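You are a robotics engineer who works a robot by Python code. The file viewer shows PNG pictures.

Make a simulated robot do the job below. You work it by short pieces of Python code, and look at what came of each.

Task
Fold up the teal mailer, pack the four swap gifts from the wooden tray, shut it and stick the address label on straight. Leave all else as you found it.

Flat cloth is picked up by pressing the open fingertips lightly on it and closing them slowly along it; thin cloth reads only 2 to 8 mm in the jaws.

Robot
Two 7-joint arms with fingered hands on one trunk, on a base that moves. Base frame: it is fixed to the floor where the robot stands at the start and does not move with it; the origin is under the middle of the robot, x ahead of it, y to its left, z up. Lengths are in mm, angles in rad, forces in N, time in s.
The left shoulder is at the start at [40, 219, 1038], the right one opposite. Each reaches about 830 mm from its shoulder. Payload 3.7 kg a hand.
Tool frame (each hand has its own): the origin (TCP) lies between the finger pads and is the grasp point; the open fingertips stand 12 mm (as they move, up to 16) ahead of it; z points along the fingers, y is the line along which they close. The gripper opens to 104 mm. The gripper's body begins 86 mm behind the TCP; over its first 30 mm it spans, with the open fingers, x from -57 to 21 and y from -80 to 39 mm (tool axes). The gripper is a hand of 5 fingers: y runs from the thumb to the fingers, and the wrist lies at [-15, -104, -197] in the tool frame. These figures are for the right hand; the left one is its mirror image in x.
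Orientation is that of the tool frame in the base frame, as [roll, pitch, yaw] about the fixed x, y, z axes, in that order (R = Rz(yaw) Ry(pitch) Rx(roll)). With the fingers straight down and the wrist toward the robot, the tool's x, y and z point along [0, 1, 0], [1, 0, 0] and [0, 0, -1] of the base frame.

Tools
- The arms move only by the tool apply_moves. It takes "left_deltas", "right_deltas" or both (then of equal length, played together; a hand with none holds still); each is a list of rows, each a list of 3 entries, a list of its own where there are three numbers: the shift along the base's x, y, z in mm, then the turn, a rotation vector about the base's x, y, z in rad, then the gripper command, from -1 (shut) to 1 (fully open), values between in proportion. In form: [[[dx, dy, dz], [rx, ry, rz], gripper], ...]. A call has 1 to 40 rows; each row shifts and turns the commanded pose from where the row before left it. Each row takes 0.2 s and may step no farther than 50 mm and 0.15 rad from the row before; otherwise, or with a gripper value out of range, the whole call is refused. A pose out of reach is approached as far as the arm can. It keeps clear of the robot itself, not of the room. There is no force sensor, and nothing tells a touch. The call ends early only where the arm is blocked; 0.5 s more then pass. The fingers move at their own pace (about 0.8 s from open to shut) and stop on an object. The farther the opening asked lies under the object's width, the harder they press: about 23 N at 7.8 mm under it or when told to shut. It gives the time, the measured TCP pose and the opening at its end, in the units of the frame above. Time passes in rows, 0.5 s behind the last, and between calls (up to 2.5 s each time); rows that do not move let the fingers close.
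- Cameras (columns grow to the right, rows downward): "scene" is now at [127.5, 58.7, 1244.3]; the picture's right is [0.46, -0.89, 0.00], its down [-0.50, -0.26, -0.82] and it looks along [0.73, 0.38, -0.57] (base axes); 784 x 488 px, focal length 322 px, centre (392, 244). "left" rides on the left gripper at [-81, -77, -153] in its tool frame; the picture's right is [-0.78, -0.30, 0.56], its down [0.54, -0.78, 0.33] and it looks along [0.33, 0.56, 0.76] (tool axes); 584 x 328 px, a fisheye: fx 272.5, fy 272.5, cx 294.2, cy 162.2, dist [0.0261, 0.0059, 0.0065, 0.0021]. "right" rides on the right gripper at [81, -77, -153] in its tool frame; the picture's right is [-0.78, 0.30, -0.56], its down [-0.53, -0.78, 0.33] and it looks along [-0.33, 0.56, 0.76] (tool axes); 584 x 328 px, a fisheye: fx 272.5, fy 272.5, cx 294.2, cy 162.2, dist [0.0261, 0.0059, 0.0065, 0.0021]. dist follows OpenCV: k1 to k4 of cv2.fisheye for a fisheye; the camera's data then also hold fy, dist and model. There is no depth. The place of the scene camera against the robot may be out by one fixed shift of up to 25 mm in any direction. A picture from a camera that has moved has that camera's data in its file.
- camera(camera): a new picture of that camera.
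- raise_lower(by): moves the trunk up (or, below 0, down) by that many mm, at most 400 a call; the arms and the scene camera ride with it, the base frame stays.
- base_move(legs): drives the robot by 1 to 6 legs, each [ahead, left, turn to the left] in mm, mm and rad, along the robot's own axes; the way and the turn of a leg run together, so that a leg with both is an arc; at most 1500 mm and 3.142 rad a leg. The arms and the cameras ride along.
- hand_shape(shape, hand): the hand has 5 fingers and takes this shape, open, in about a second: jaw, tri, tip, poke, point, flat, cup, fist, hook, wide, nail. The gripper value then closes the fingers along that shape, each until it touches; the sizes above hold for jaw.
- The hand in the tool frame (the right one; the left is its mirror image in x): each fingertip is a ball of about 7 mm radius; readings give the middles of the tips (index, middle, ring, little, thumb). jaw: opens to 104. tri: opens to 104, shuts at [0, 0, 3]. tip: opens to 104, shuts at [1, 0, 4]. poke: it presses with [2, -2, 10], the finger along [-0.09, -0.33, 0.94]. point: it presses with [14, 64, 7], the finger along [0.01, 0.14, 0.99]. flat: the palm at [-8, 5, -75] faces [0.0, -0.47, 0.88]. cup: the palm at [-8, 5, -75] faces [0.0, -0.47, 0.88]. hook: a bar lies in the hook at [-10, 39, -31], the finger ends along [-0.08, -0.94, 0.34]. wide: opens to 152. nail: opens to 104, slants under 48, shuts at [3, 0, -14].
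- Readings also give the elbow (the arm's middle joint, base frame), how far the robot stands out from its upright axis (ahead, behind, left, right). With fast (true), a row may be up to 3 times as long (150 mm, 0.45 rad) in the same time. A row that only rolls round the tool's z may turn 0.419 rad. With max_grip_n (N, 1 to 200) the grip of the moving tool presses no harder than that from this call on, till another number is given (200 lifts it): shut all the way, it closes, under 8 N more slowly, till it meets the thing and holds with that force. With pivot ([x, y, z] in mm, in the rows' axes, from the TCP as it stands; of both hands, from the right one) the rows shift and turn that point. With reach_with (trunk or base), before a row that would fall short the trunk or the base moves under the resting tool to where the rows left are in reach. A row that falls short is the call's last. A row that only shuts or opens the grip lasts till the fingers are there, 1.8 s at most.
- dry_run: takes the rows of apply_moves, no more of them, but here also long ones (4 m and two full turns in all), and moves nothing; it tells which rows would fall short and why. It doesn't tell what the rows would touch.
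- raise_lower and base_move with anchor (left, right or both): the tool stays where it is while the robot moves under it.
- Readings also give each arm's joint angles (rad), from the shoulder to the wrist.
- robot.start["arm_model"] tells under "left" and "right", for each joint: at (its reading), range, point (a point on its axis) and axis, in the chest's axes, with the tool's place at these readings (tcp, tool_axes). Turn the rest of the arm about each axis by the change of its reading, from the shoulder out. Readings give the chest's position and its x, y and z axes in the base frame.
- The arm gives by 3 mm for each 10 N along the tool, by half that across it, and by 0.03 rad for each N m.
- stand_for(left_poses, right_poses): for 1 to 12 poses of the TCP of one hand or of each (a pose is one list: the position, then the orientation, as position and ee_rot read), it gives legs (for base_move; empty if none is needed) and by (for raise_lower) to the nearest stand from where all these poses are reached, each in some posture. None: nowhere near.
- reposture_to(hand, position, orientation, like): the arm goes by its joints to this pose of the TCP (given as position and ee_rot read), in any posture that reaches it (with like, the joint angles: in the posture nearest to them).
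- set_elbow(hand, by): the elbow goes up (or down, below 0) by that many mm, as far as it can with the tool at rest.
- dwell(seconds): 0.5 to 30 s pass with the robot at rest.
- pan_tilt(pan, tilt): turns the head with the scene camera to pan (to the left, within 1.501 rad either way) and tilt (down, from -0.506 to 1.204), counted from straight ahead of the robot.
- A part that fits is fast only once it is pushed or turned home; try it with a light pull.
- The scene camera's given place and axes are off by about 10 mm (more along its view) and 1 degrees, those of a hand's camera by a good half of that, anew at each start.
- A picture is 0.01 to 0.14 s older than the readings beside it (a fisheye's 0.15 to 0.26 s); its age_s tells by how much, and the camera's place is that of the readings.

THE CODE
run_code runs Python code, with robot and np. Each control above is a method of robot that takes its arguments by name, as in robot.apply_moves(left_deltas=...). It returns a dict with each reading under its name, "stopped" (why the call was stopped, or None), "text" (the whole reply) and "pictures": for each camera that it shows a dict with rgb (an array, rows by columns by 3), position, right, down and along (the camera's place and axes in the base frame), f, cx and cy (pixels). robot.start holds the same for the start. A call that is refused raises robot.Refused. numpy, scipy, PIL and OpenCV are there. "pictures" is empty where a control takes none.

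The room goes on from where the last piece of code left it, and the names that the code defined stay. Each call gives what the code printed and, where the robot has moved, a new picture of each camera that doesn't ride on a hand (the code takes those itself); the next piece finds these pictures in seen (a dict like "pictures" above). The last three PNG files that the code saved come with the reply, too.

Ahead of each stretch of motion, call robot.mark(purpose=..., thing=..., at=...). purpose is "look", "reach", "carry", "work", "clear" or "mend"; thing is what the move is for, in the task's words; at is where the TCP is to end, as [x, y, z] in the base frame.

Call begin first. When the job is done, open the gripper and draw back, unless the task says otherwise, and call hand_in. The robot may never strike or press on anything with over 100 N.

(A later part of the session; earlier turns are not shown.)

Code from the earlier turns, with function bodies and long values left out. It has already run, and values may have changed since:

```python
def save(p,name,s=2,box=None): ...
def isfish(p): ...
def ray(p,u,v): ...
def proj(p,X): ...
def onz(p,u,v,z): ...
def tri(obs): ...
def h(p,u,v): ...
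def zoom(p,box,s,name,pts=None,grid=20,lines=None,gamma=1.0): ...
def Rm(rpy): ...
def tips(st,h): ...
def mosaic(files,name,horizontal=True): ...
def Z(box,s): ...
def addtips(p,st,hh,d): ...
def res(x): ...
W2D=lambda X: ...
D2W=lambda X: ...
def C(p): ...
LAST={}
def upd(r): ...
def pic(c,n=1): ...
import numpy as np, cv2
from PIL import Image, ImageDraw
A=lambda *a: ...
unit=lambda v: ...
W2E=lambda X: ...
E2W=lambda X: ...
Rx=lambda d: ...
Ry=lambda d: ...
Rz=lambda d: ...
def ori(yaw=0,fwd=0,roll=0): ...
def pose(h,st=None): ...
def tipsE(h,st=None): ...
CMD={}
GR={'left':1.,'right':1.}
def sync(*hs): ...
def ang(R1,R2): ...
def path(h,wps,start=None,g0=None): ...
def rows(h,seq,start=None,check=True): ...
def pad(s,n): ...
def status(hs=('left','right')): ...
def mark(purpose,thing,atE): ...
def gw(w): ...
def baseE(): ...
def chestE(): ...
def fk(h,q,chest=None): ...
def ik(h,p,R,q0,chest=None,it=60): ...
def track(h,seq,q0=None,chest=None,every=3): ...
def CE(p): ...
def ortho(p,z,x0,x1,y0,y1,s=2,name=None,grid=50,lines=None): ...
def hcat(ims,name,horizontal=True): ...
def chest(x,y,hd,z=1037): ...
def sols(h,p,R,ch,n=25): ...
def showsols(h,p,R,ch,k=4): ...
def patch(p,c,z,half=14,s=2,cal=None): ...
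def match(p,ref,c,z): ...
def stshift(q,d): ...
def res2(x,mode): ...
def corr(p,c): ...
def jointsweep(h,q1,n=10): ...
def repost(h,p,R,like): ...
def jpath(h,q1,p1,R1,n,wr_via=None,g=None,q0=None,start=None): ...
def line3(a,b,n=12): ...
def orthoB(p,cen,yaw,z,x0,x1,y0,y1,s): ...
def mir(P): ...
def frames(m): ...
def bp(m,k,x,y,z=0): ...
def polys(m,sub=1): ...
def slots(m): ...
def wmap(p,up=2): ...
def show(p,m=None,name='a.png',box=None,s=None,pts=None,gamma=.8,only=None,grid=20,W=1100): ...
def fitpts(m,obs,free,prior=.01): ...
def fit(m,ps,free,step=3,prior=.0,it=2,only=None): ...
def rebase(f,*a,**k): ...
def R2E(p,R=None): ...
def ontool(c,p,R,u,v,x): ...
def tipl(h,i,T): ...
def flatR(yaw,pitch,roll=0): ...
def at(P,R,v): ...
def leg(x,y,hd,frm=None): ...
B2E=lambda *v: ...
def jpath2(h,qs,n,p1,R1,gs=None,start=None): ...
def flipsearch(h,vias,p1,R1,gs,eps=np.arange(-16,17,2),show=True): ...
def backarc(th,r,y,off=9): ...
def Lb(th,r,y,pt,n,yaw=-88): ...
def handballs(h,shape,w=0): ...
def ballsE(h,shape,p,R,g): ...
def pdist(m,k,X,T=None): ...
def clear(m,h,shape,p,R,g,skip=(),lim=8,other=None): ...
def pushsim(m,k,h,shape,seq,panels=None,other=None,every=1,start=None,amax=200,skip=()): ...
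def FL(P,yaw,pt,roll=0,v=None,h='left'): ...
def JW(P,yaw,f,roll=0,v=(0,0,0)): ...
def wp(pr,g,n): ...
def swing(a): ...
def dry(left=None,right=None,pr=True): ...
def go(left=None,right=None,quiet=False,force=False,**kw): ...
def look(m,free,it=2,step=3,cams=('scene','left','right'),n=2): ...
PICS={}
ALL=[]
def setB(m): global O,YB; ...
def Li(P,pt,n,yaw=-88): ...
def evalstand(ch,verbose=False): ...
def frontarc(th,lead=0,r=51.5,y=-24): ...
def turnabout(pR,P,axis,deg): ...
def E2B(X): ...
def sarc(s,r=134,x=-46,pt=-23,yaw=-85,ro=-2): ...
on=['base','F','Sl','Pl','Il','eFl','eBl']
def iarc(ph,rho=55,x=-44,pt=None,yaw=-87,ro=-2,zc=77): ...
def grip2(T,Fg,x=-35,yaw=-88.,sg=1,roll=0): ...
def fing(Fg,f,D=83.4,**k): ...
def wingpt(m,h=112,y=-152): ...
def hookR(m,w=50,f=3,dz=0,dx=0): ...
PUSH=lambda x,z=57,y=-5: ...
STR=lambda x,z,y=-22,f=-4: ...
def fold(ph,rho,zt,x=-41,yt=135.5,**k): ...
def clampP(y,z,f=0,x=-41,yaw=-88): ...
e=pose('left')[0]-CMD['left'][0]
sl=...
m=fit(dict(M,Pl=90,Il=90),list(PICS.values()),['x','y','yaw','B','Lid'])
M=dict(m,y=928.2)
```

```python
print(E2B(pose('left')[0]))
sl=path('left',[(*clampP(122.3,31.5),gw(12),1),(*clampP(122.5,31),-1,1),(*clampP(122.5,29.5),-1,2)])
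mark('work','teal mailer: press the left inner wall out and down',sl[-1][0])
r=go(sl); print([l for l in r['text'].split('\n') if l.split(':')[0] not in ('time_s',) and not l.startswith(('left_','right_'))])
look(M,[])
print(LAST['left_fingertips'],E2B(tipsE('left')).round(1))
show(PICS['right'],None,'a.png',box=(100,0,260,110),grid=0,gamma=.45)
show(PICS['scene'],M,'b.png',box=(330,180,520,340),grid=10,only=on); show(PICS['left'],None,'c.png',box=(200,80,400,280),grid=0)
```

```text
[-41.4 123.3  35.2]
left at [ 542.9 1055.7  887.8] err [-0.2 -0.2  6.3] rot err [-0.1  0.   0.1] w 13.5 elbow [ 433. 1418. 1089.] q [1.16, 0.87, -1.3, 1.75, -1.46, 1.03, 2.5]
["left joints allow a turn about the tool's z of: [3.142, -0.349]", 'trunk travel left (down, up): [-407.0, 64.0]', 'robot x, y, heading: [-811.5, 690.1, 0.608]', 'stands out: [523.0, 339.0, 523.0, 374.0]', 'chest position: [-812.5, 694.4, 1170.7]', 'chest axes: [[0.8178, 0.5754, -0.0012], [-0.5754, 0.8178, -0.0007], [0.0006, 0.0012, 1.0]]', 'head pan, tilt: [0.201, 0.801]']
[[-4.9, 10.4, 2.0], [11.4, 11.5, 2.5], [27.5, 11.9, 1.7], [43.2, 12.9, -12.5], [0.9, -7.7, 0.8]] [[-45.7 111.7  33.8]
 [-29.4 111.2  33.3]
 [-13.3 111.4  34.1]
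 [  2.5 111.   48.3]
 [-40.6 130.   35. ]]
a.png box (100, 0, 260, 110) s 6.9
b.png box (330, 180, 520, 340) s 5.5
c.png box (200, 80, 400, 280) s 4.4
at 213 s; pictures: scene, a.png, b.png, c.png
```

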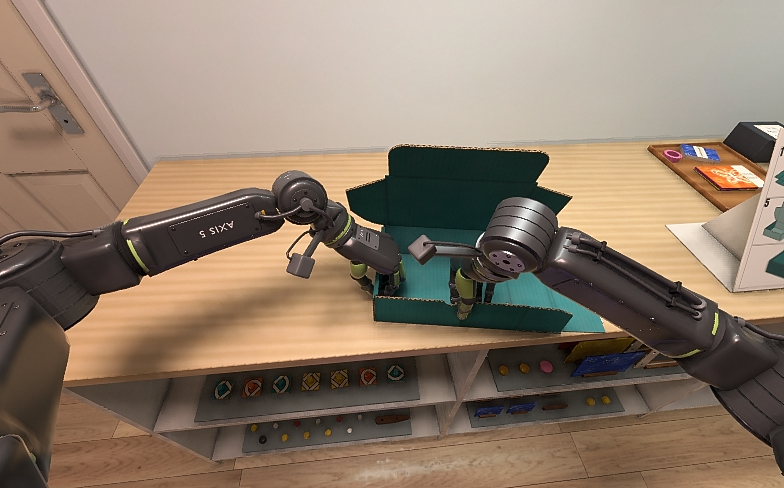

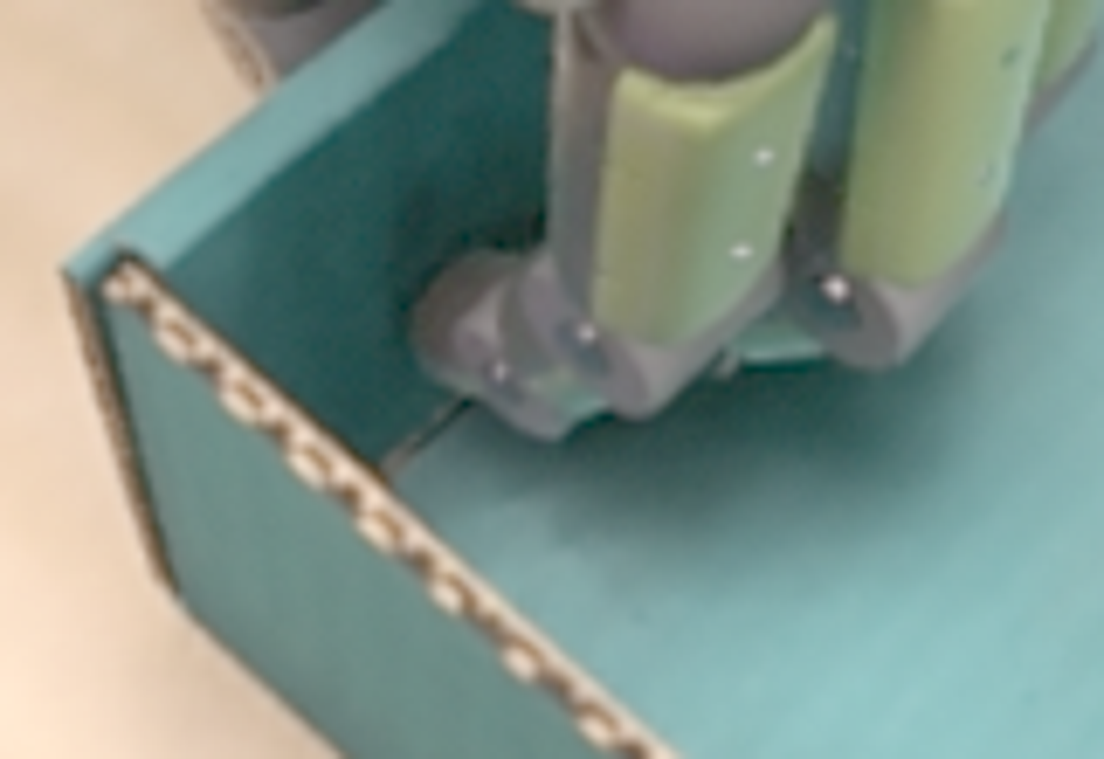

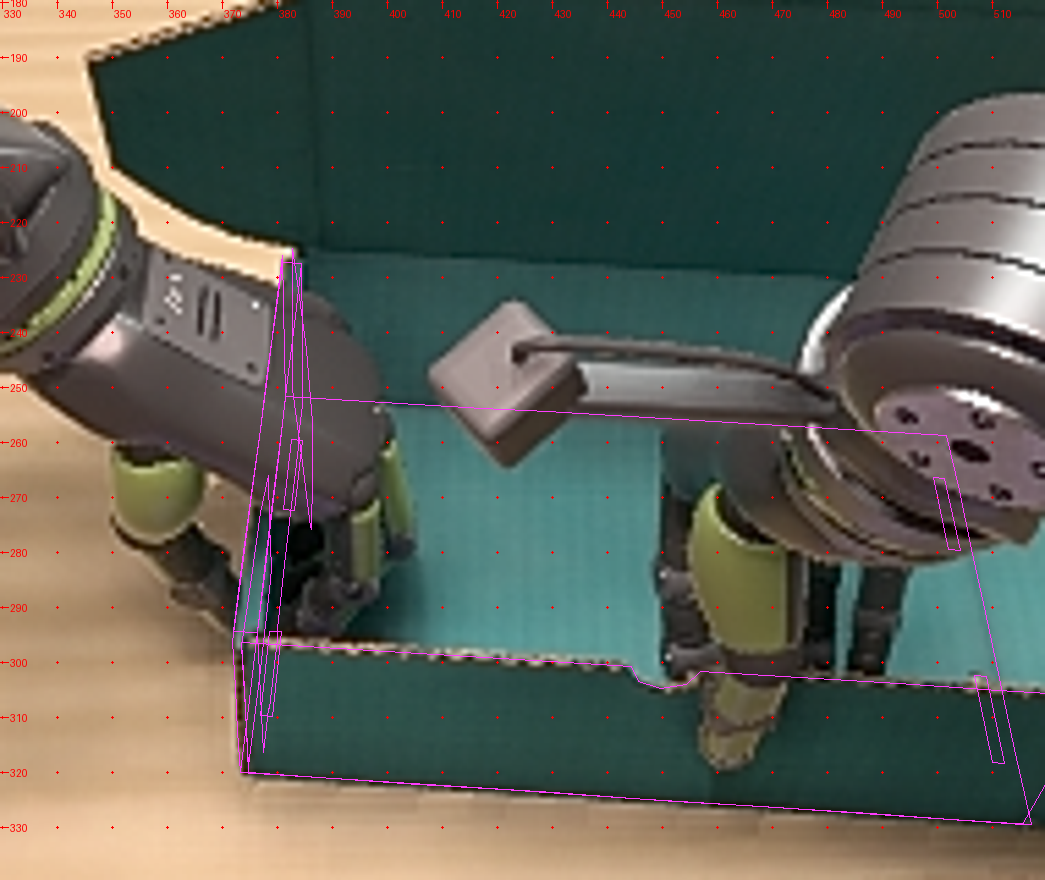

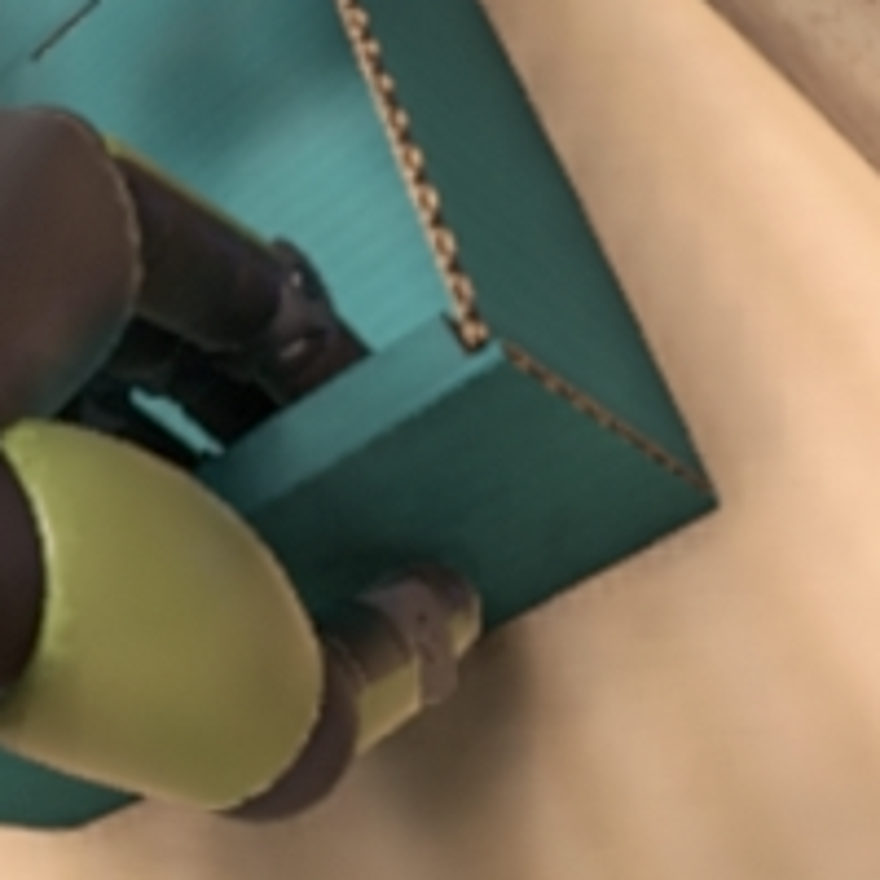

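```python
sl=path('left',[(*clampP(122.5,35),gw(24),2),(*clampP(122.5,55),gw(40),2),(*clampP(124,112,x=-44),gw(40),3)])
mark('clear','teal mailer: left side wall',sl[-1][0])
go(sl)
look(M,[])
show(PICS['right'],None,'a.png',box=(90,0,300,110),grid=0,gamma=.5)
show(PICS['scene'],None,'b.png',box=(350,200,450,330),grid=0,gamma=.6); show(PICS['left'],None,'c.png',box=(180,100,380,300),grid=0,gamma=.6)
```

```text
left at [ 538.8 1059.7  964.9] err [-1.6  1.9  0.9] rot err [0.3 0.2 0.1] w 38.3 elbow [ 440. 1421. 1120.] q [1.3, 0.89, -1.23, 1.81, -1.38, 1.18, 2.59]
a.png box (90, 0, 300, 110) s 5.2
b.png box (350, 200, 450, 330) s 6.8
c.png box (180, 100, 380, 300) s 4.4
at 215 s; pictures: scene, a.png, b.png, c.png
```

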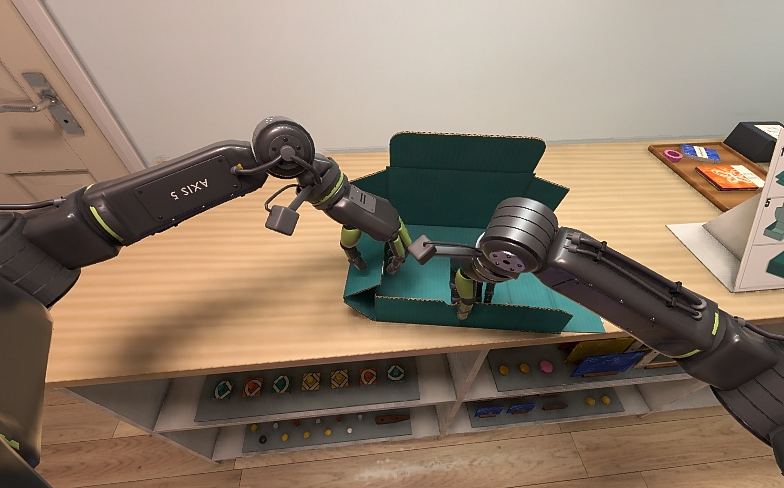

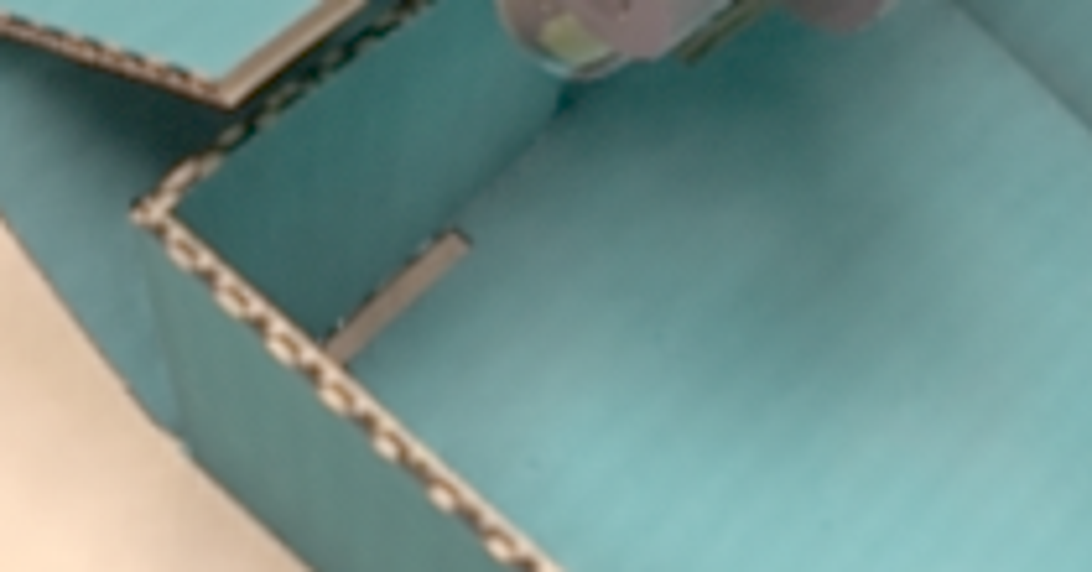

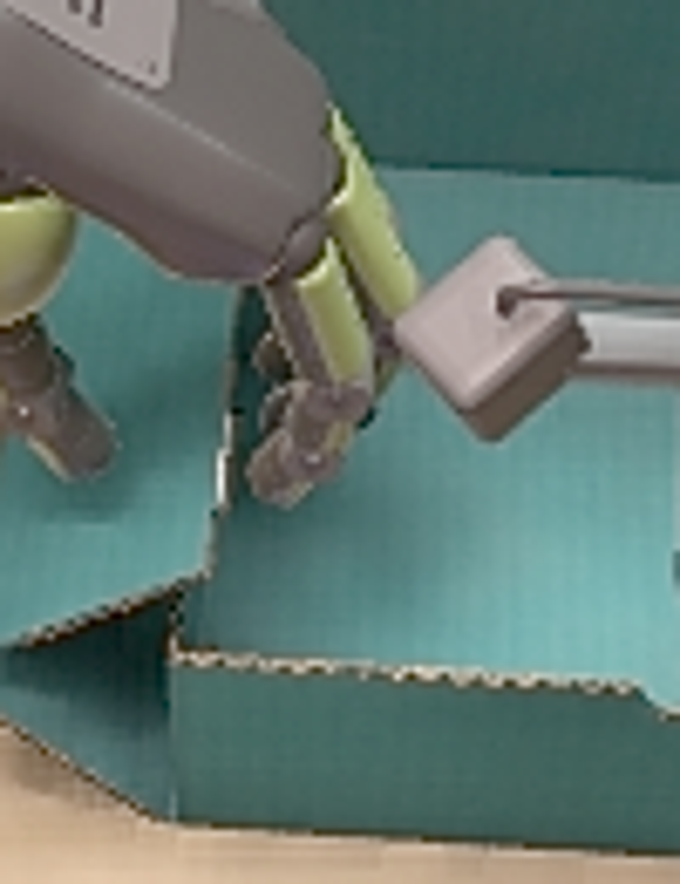

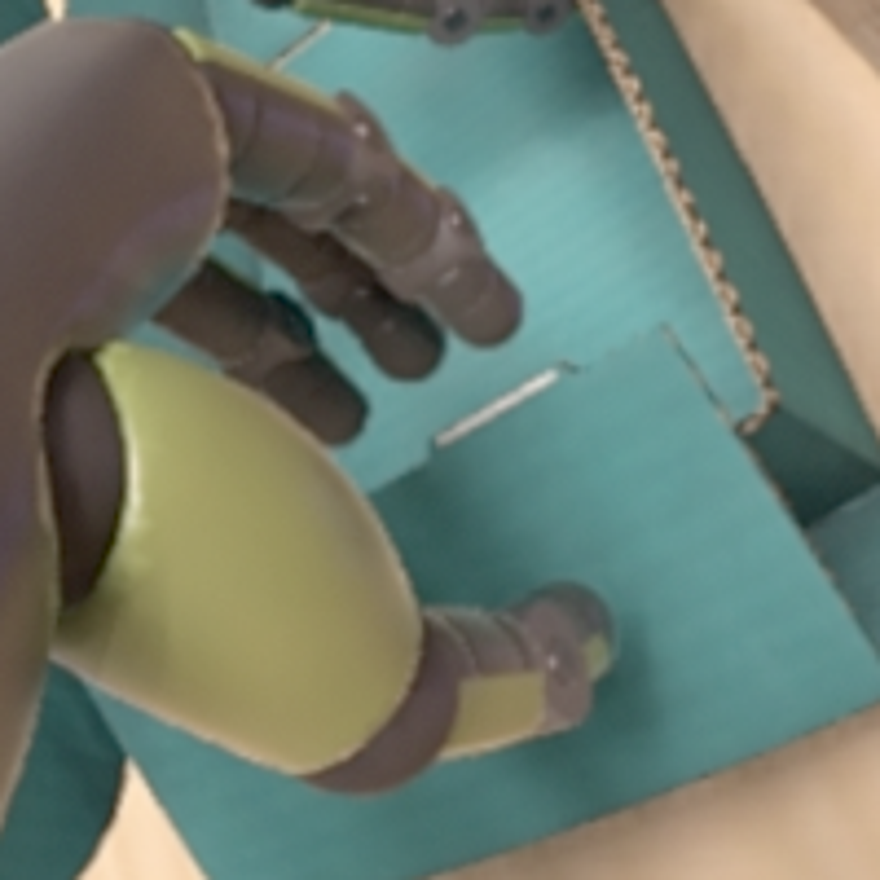

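```python
pS,pL,pR=PICS['scene'],PICS['left'],PICS['right']
m=fit(dict(M,Sl=48,Pl=47,Il=47,B=72,eBl=70),[pS,pL,pR],['Sl','x','y','yaw','B','Lid'])
obs=[(pR,'Il',-75.5,281,90+228/5.2,95/5.2),(pL,'Il',-75.5,281,180+668/4.4,100+325/4.4),(pS,'Il',-75.5,281,350+206/6.8,200+574/6.8),(pS,'Sl',-81.5,201.5,344,299.5)]
m=fitpts(m,obs,['Sl','Il','Pl'],prior=.03)
print(E2B(bp(m,'Il',0,284)),E2B(bp(m,'Sl',0,201.5)),E2B(tipsE('left')).round(0))
show(pS,m,'a.png',box=(320,120,620,340),grid=10); show(pL,m,'b.png',box=(0,0,584,328),only=on,grid=0)
```

```text
{'Sl': 49.2, 'x': 561.6, 'y': 926.1, 'yaw': -9.6, 'B': 76.4, 'Lid': 29.1}
{'Sl': 49.0, 'Il': 71.3, 'Pl': 30.0} res [-1.7  0.5 -0.9 -0.9  0.9  1.   0.   1.8]
[ -1.1 109.1 101. ] [ -1.2 173.3  56.8] [[-51.  99. 108.]
 [-34.  97. 109.]
 [-17.  99. 113.]
 [ -1.  99. 124.]
 [-47. 144. 111.]]
a.png box (320, 120, 620, 340) s 3.7
b.png box (0, 0, 584, 328) s 1.9
at 215 s; pictures: a.png, b.png
```

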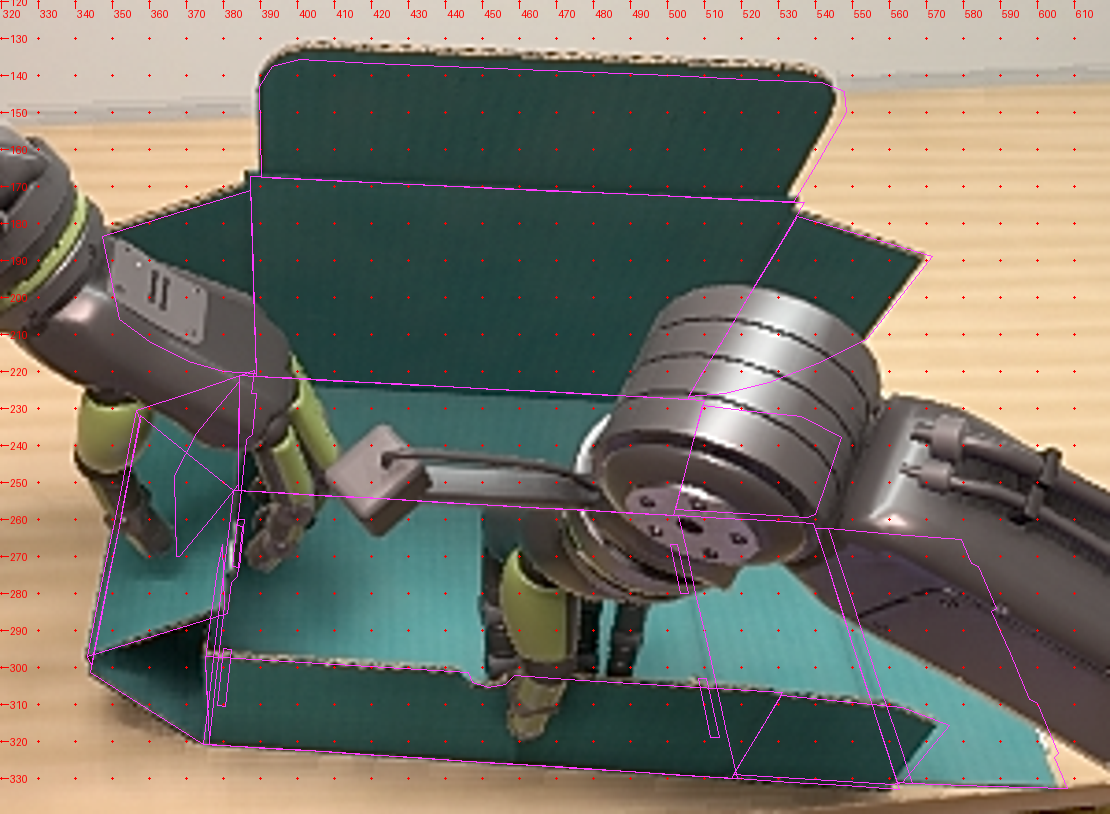

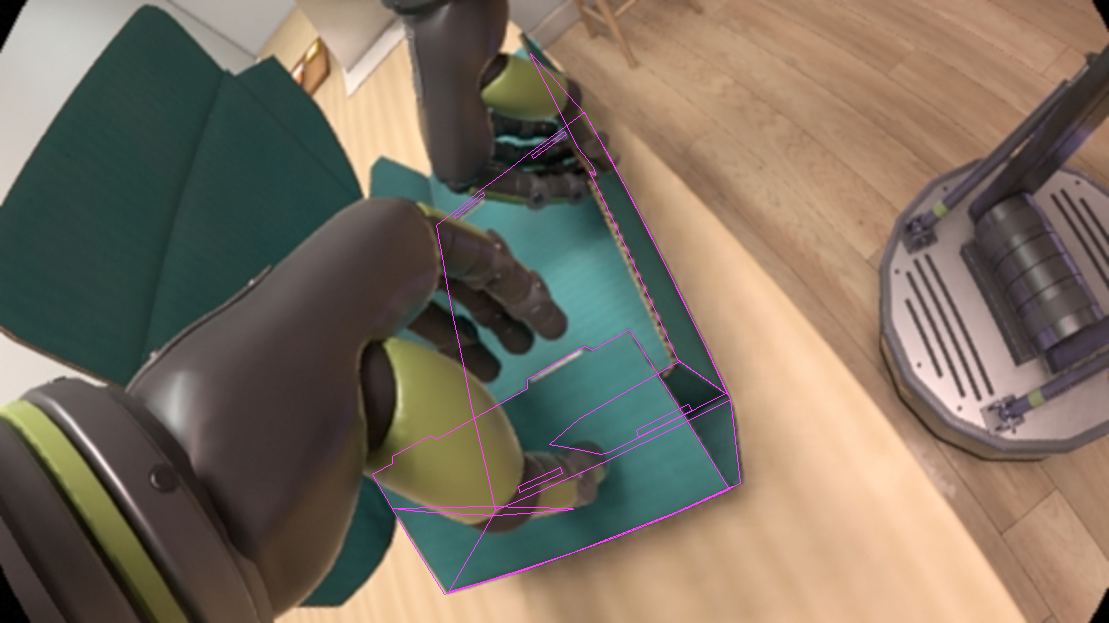

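```python
M=dict(m,x=562.4,y=927.3,Pl=45,Il=55,B=77,Lid=27.5); setB(M)
def thumb(T,f,D=83.4,**k):
    t=np.radians(f); return grip2(T,A(T)+D*A(-np.cos(t),np.sin(t)),**k)
kw=dict(x=-28,roll=4)
K=[thumb((168,114),8,x=-40),thumb((200,82),29,**kw),thumb((193,53),44,**kw),thumb((166,52),42,**kw),thumb((149,53),35,**kw),thumb((134.5,54),26,**kw)]
sl=path('left',[(*k,n) for k,n in zip(K,(2,3,2,2,2,3))])
for k,s_ in zip(K,(49,49,49,60,75,90)): print(clear(dict(M,Sl=s_,eBl=85,eFl=90),'left','jaw',*k,other=('right','jaw',*CMD['right'],-1)))
mark('mend','teal mailer: left side wall',sl[-1][0])
go(sl)
look(M,[])
print(E2B(tipsE('left')).round(1))
m=fit(dict(M,Sl=90,eBl=95,eFl=90),list(PICS.values()),['x','y','yaw','B','Lid'])
show(PICS['scene'],m,'a.png',box=(330,120,520,340),grid=10); show(PICS['left'],m,'b.png',box=(100,0,500,300),only=on,grid=0); show(PICS['right'],m,'c.png',box=(0,0,300,170),only=on,grid=0)
```

```text
[]
[]
[]
['Sl-thumb -1', 'Pl-thumb 3', 'Il-index 4']
['Sl-thumb -1', 'Pl-thumb 7', 'Il-index 7']
['eFl-thumb 2', 'Sl-thumb -1']
left at [ 552.1 1030.8  927.9] err [-0.1  2.2  0.3] rot err [ 0.3  0.3 -0. ] w 71.1 elbow [ 408. 1448. 1068.] q [0.98, 0.97, -1.14, 1.75, -1.03, 0.75, 2.05]
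[[-31.3  61.7  90.4]
 [-14.5  61.3  91.2]
 [  0.7  64.3  95.7]
 [ 15.5  69.8 109. ]
 [-27.8 138.   53.9]]
{'x': 562.3, 'y': 928.6, 'yaw': -10.0, 'B': 71.3, 'Lid': 29.7}
a.png box (330, 120, 520, 340) s 4.0
b.png box (100, 0, 500, 300) s 2.8
c.png box (0, 0, 300, 170) s 3.7
at 218 s; pictures: scene, a.png, b.png, c.png
```

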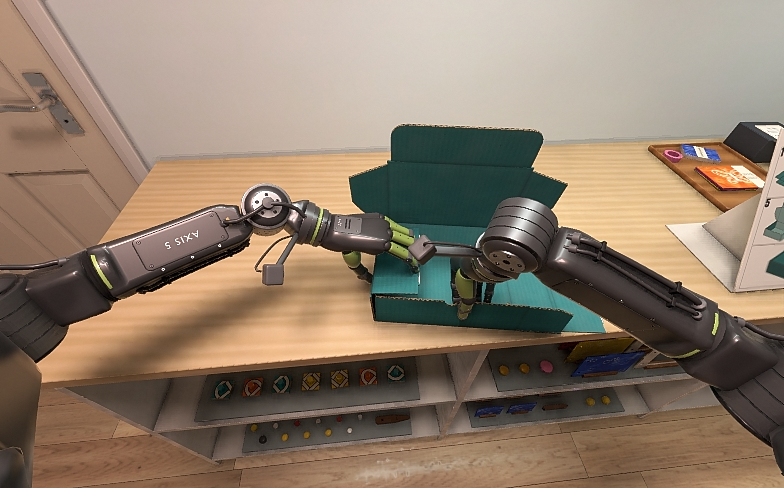

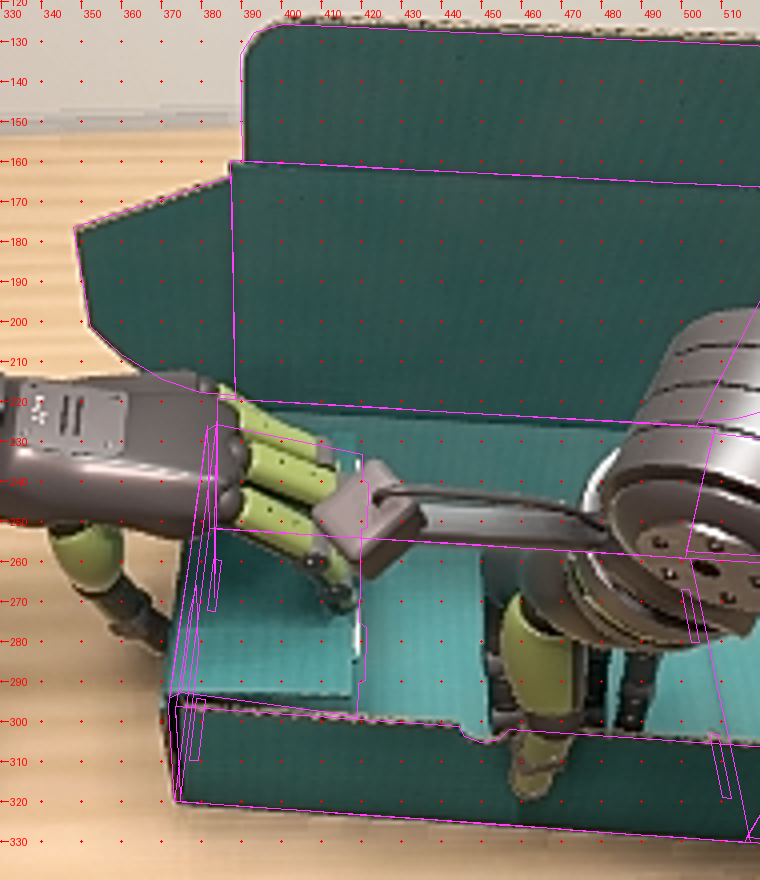

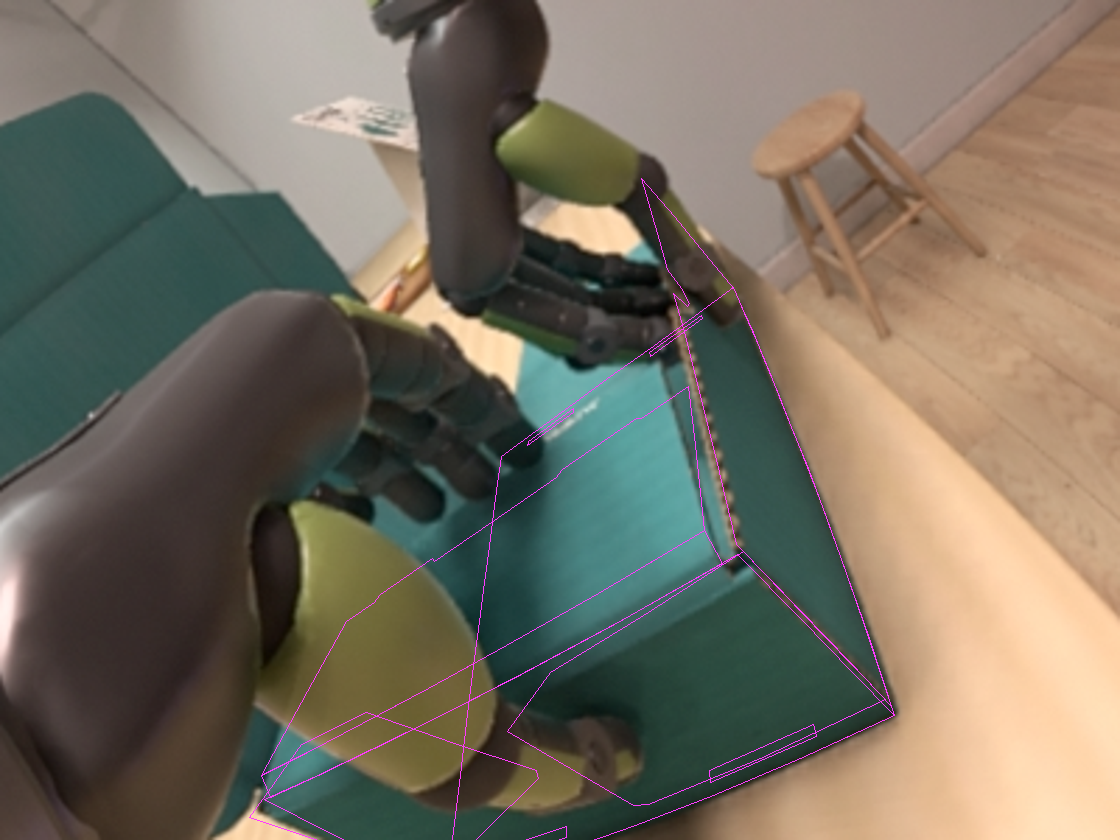

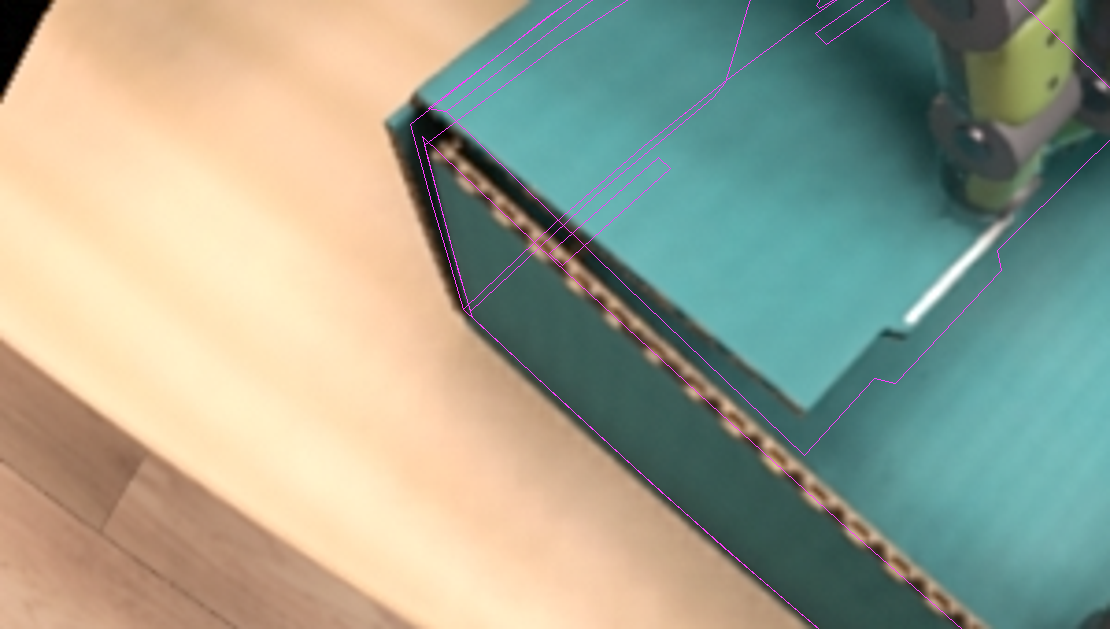

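```python
M=dict(m,Pl=30,Il=62,Sl=88.5,B=72.5,Lid=28.3); setB(M)
k=thumb((134.5,52),20,**kw)
mark('mend','teal mailer: left inner wall',k[0])
go(path('left',[(*k,2)]))
print(E2B(tipsE('left')).round(1))
e=pose('left')[0]-CMD['left'][0]
if e[2]<2:
    k=thumb((134.5,50),15.5,**kw); go(path('left',[(*k,2)])); print(E2B(tipsE('left')).round(1))
look(M,[])
m=fit(M,list(PICS.values()),['B','Lid'])
show(PICS['left'],None,'b.png',box=(280,130,440,280),grid=0); show(PICS['right'],None,'c.png',box=(60,0,300,140),grid=0)
```

```text
left at [ 551.  1028.4  926.3] err [-1.5  0.5  4.6] rot err [-0.6 -0.1 -0. ] w 65.4 elbow [ 418. 1441. 1079.] q [1.06, 0.95, -1.2, 1.76, -1.14, 0.77, 2.17]
[[-32.1  57.9  84.4]
 [-16.1  57.   87. ]
 [ -0.3  65.7  88.9]
 [ 14.6  69.7 101.5]
 [-29.2 131.9  56.9]]
{'B': 74.1, 'Lid': 28.2}
b.png box (280, 130, 440, 280) s 5.9
c.png box (60, 0, 300, 140) s 4.6
at 219 s; pictures: scene, b.png, c.png
```

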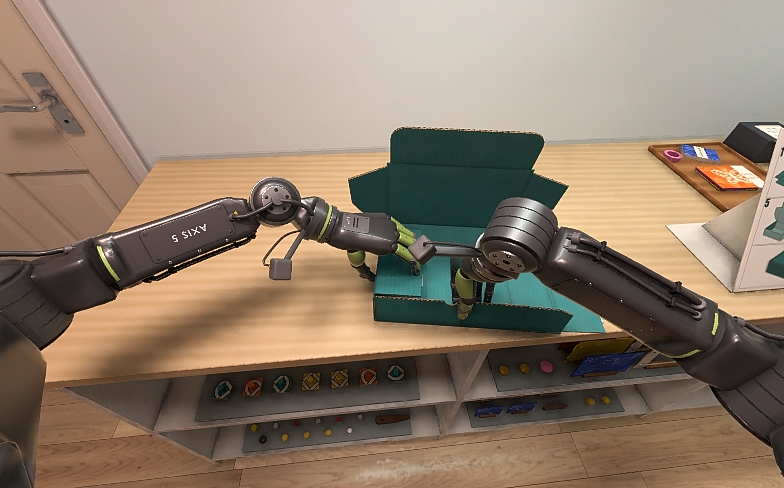

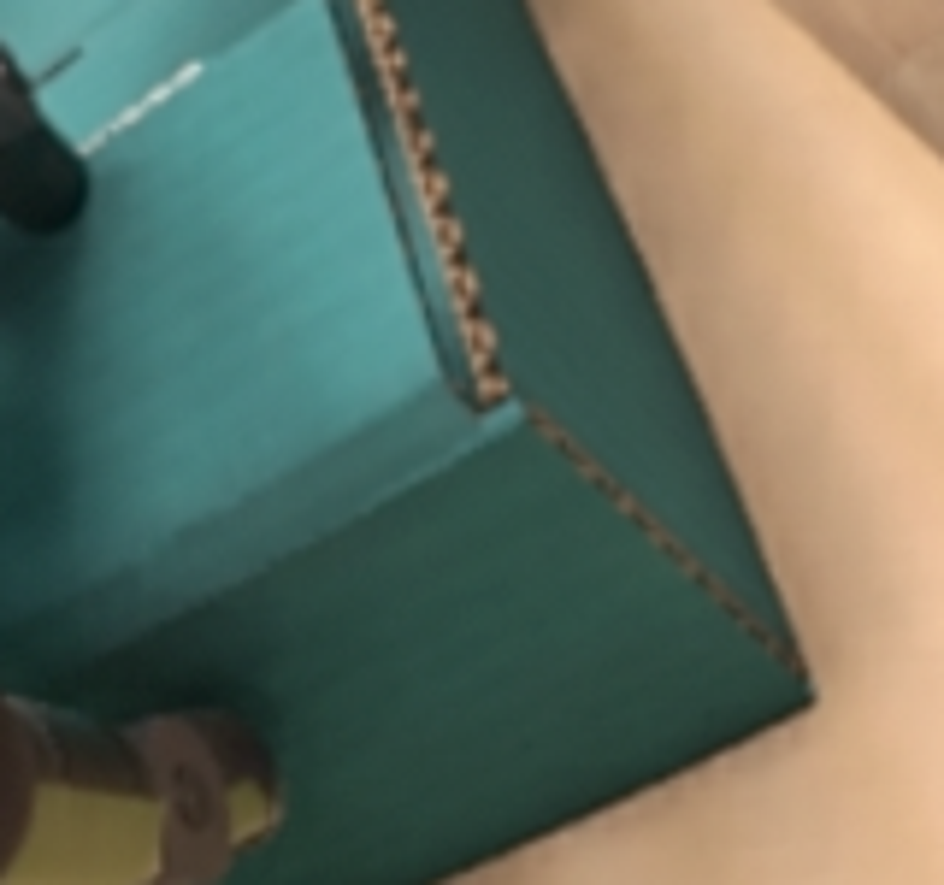

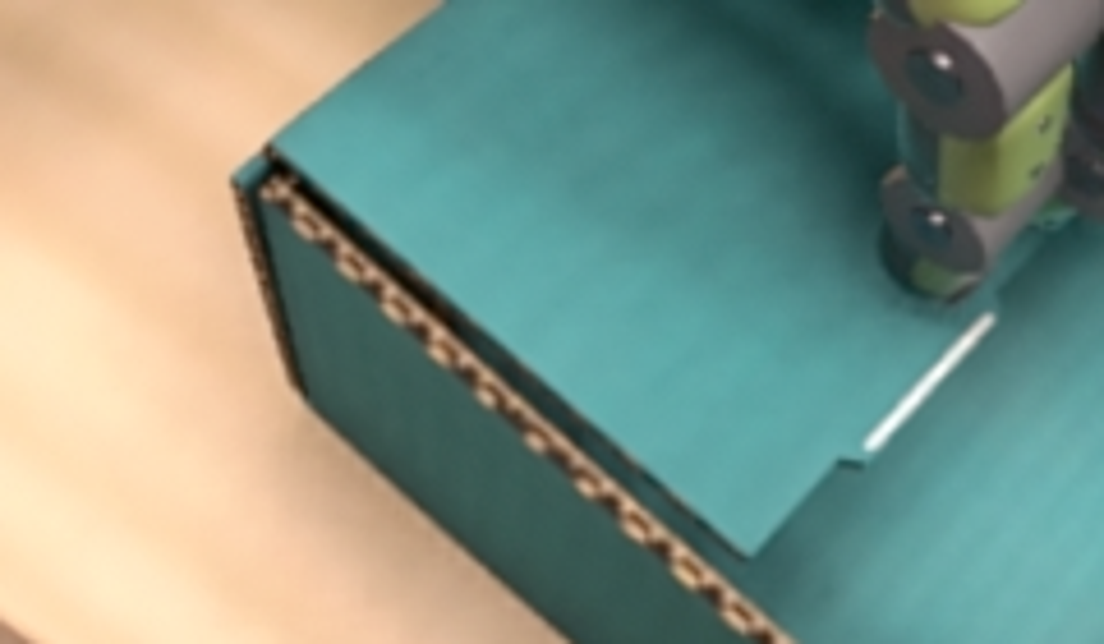

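```python
def enh(p,box,s,lo=None,hi=None):
    a=p['rgb'][box[1]:box[3],box[0]:box[2]].astype(np.float32); a=cv2.resize(a,None,fx=s,fy=s,interpolation=cv2.INTER_CUBIC)
    lo=np.percentile(a,1) if lo is None else lo; hi=np.percentile(a,90) if hi is None else hi
    return Image.fromarray((np.clip((a-lo)/(hi-lo),0,1)**.7*255).astype(np.uint8))
hcat([enh(ALL[i][2],(140,40,180,80),13,10,110) for i in(-5,-4,-3)],'a.png')
hcat([enh(ALL[i][2],(102,15,142,55),13,10,200) for i in(-6,-5,-4)],'b.png')
hcat([enh(ALL[i][1],(280,135,330,185),10,10,200) for i in(-5,-4)],'c.png')
```

```text
at 219 s; pictures: a.png, b.png, c.png
```

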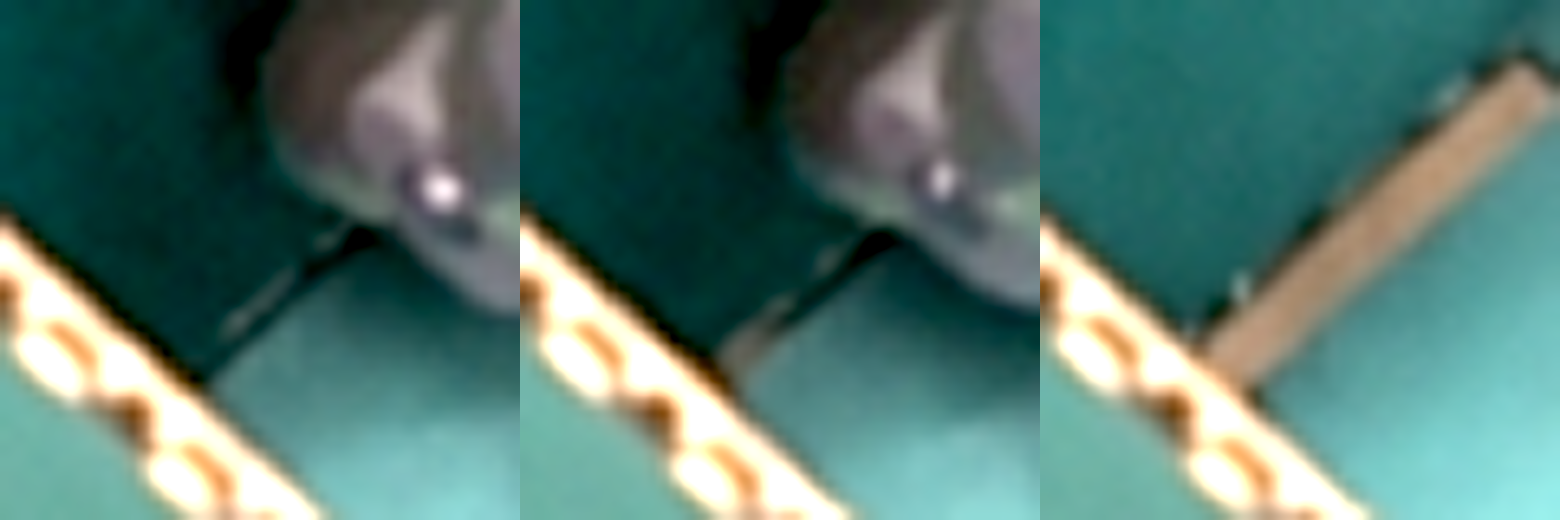

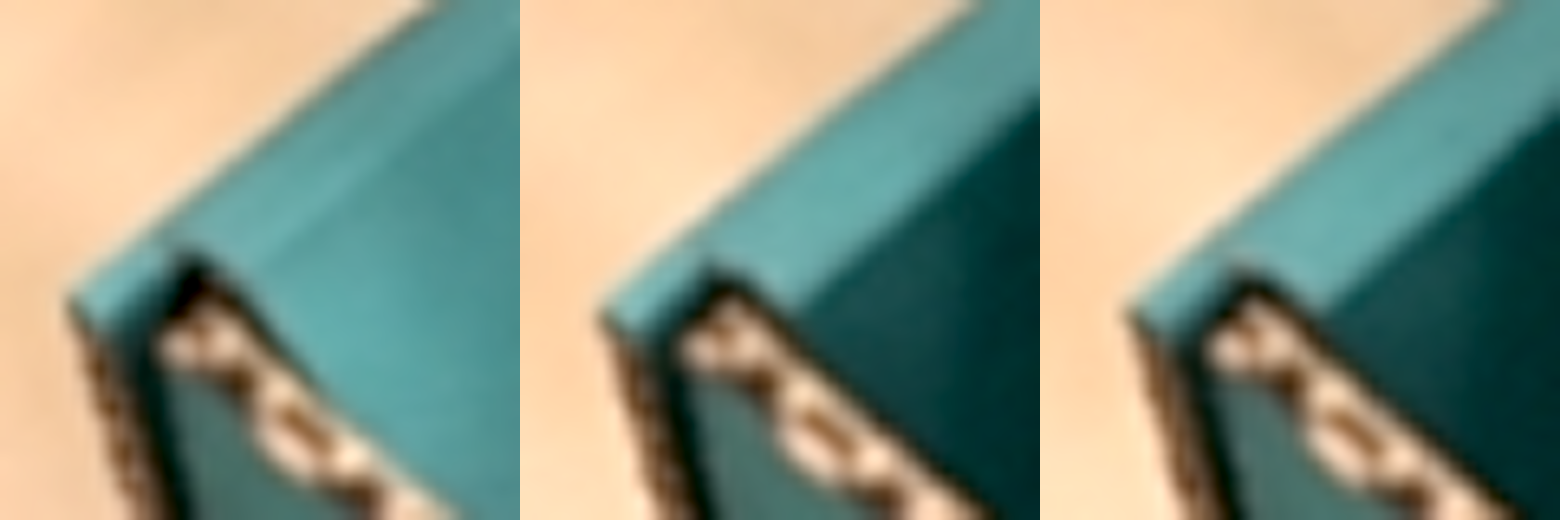

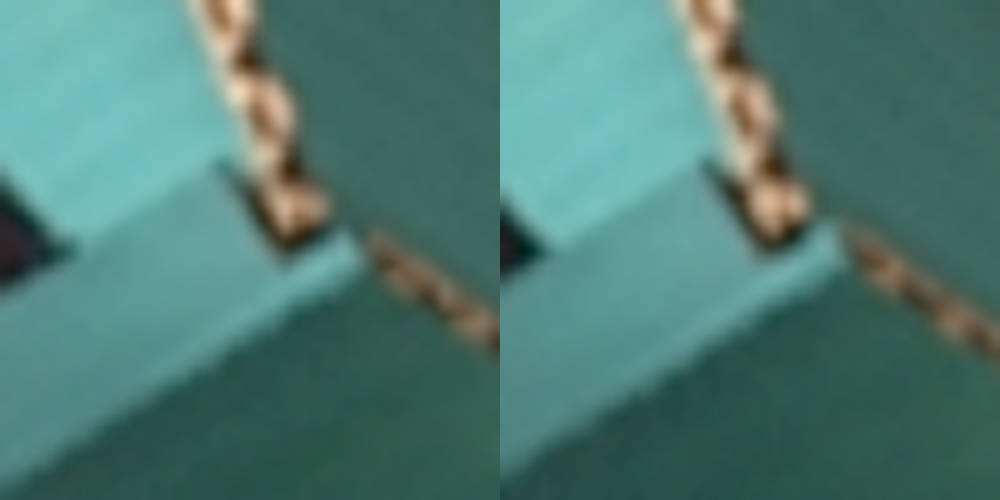

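```python
M=dict(m,Pl=46,Il=46,Sl=90); setB(M)
def wingP(m,h=115,y=-147,up=0,dz=0):
    P=E2B(bp(m,'Lid',157+h+up,y,-1)); return JW((P[0],P[1],P[2]+dz),5,m['B']+m['Lid']-90,0)
LH=(*CMD['left'],GR['left'])
p0,Q0=pose('right'); Pc=CMD['right']
sr=path('right',[(p0+A(0,0,1),Pc[1],gw(40),3),wp(JW((-84,-32,105),2,-8),gw(44),3),wp(JW((-40,-148,215),4,4),gw(44),5),wp(wingP(M,up=56),gw(44),3),wp(wingP(M),gw(44),3)])
for i,(p,R,g) in enumerate(sr[3:]): 
    c=clear(dict(M,F=72),'right','jaw',p,R,g,other=('left','jaw',*LH))
    if c: print(i+3,E2B(p).round(0),c)
mark('mend','teal mailer: back wall and lid',sr[-1][0])
go(None,sr)
look(M,[])
m=fit(dict(M,F=73),list(PICS.values()),['x','y','yaw','B','Lid'])
print(pdist(m,'Wr',tipsE('right'))[1].round(1)); status(['left'])
show(PICS['scene'],m,'a.png',box=(330,100,620,340),grid=10); show(PICS['left'],m,'b.png',box=(100,0,500,300),only=on,grid=0); show(PICS['right'],m,'c.png',box=(0,0,584,328),grid=0)
```

```text
3 [-79. -23.  60.] ['F-thumb -6']
4 [-83. -27.  82.] ['F-thumb 7']
right at [ 613.7  771.3 1036.7] err [-0.5  1.2 -0.5] rot err [ 0.1  0.1 -0.4] w 43.2 elbow [ 241.  615. 1094.] q [1.25, 0.56, -0.99, 1.67, 0.75, -1.33, 0.71]
{'x': 563.8, 'y': 927.0, 'yaw': -10.3, 'B': 75.6, 'Lid': 27.1}
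[[ 266.8 -135.6  -29.1]
 [ 266.9 -152.9  -30.2]
 [ 270.1 -168.3  -32. ]
 [ 282.  -185.5  -35.8]
 [ 268.6 -146.6   30.3]]
left at [ 550.9 1026.5  924.7] err [-1.6 -1.4  3. ] rot err [-0.4  0.1 -0.1] w 69.8 elbow [ 416. 1444. 1080.] q [1.06, 0.95, -1.21, 1.76, -1.14, 0.77, 2.17]
a.png box (330, 100, 620, 340) s 3.7
b.png box (100, 0, 500, 300) s 2.8
c.png box (0, 0, 584, 328) s 1.9
at 223 s; pictures: scene, a.png, b.png, c.png
```

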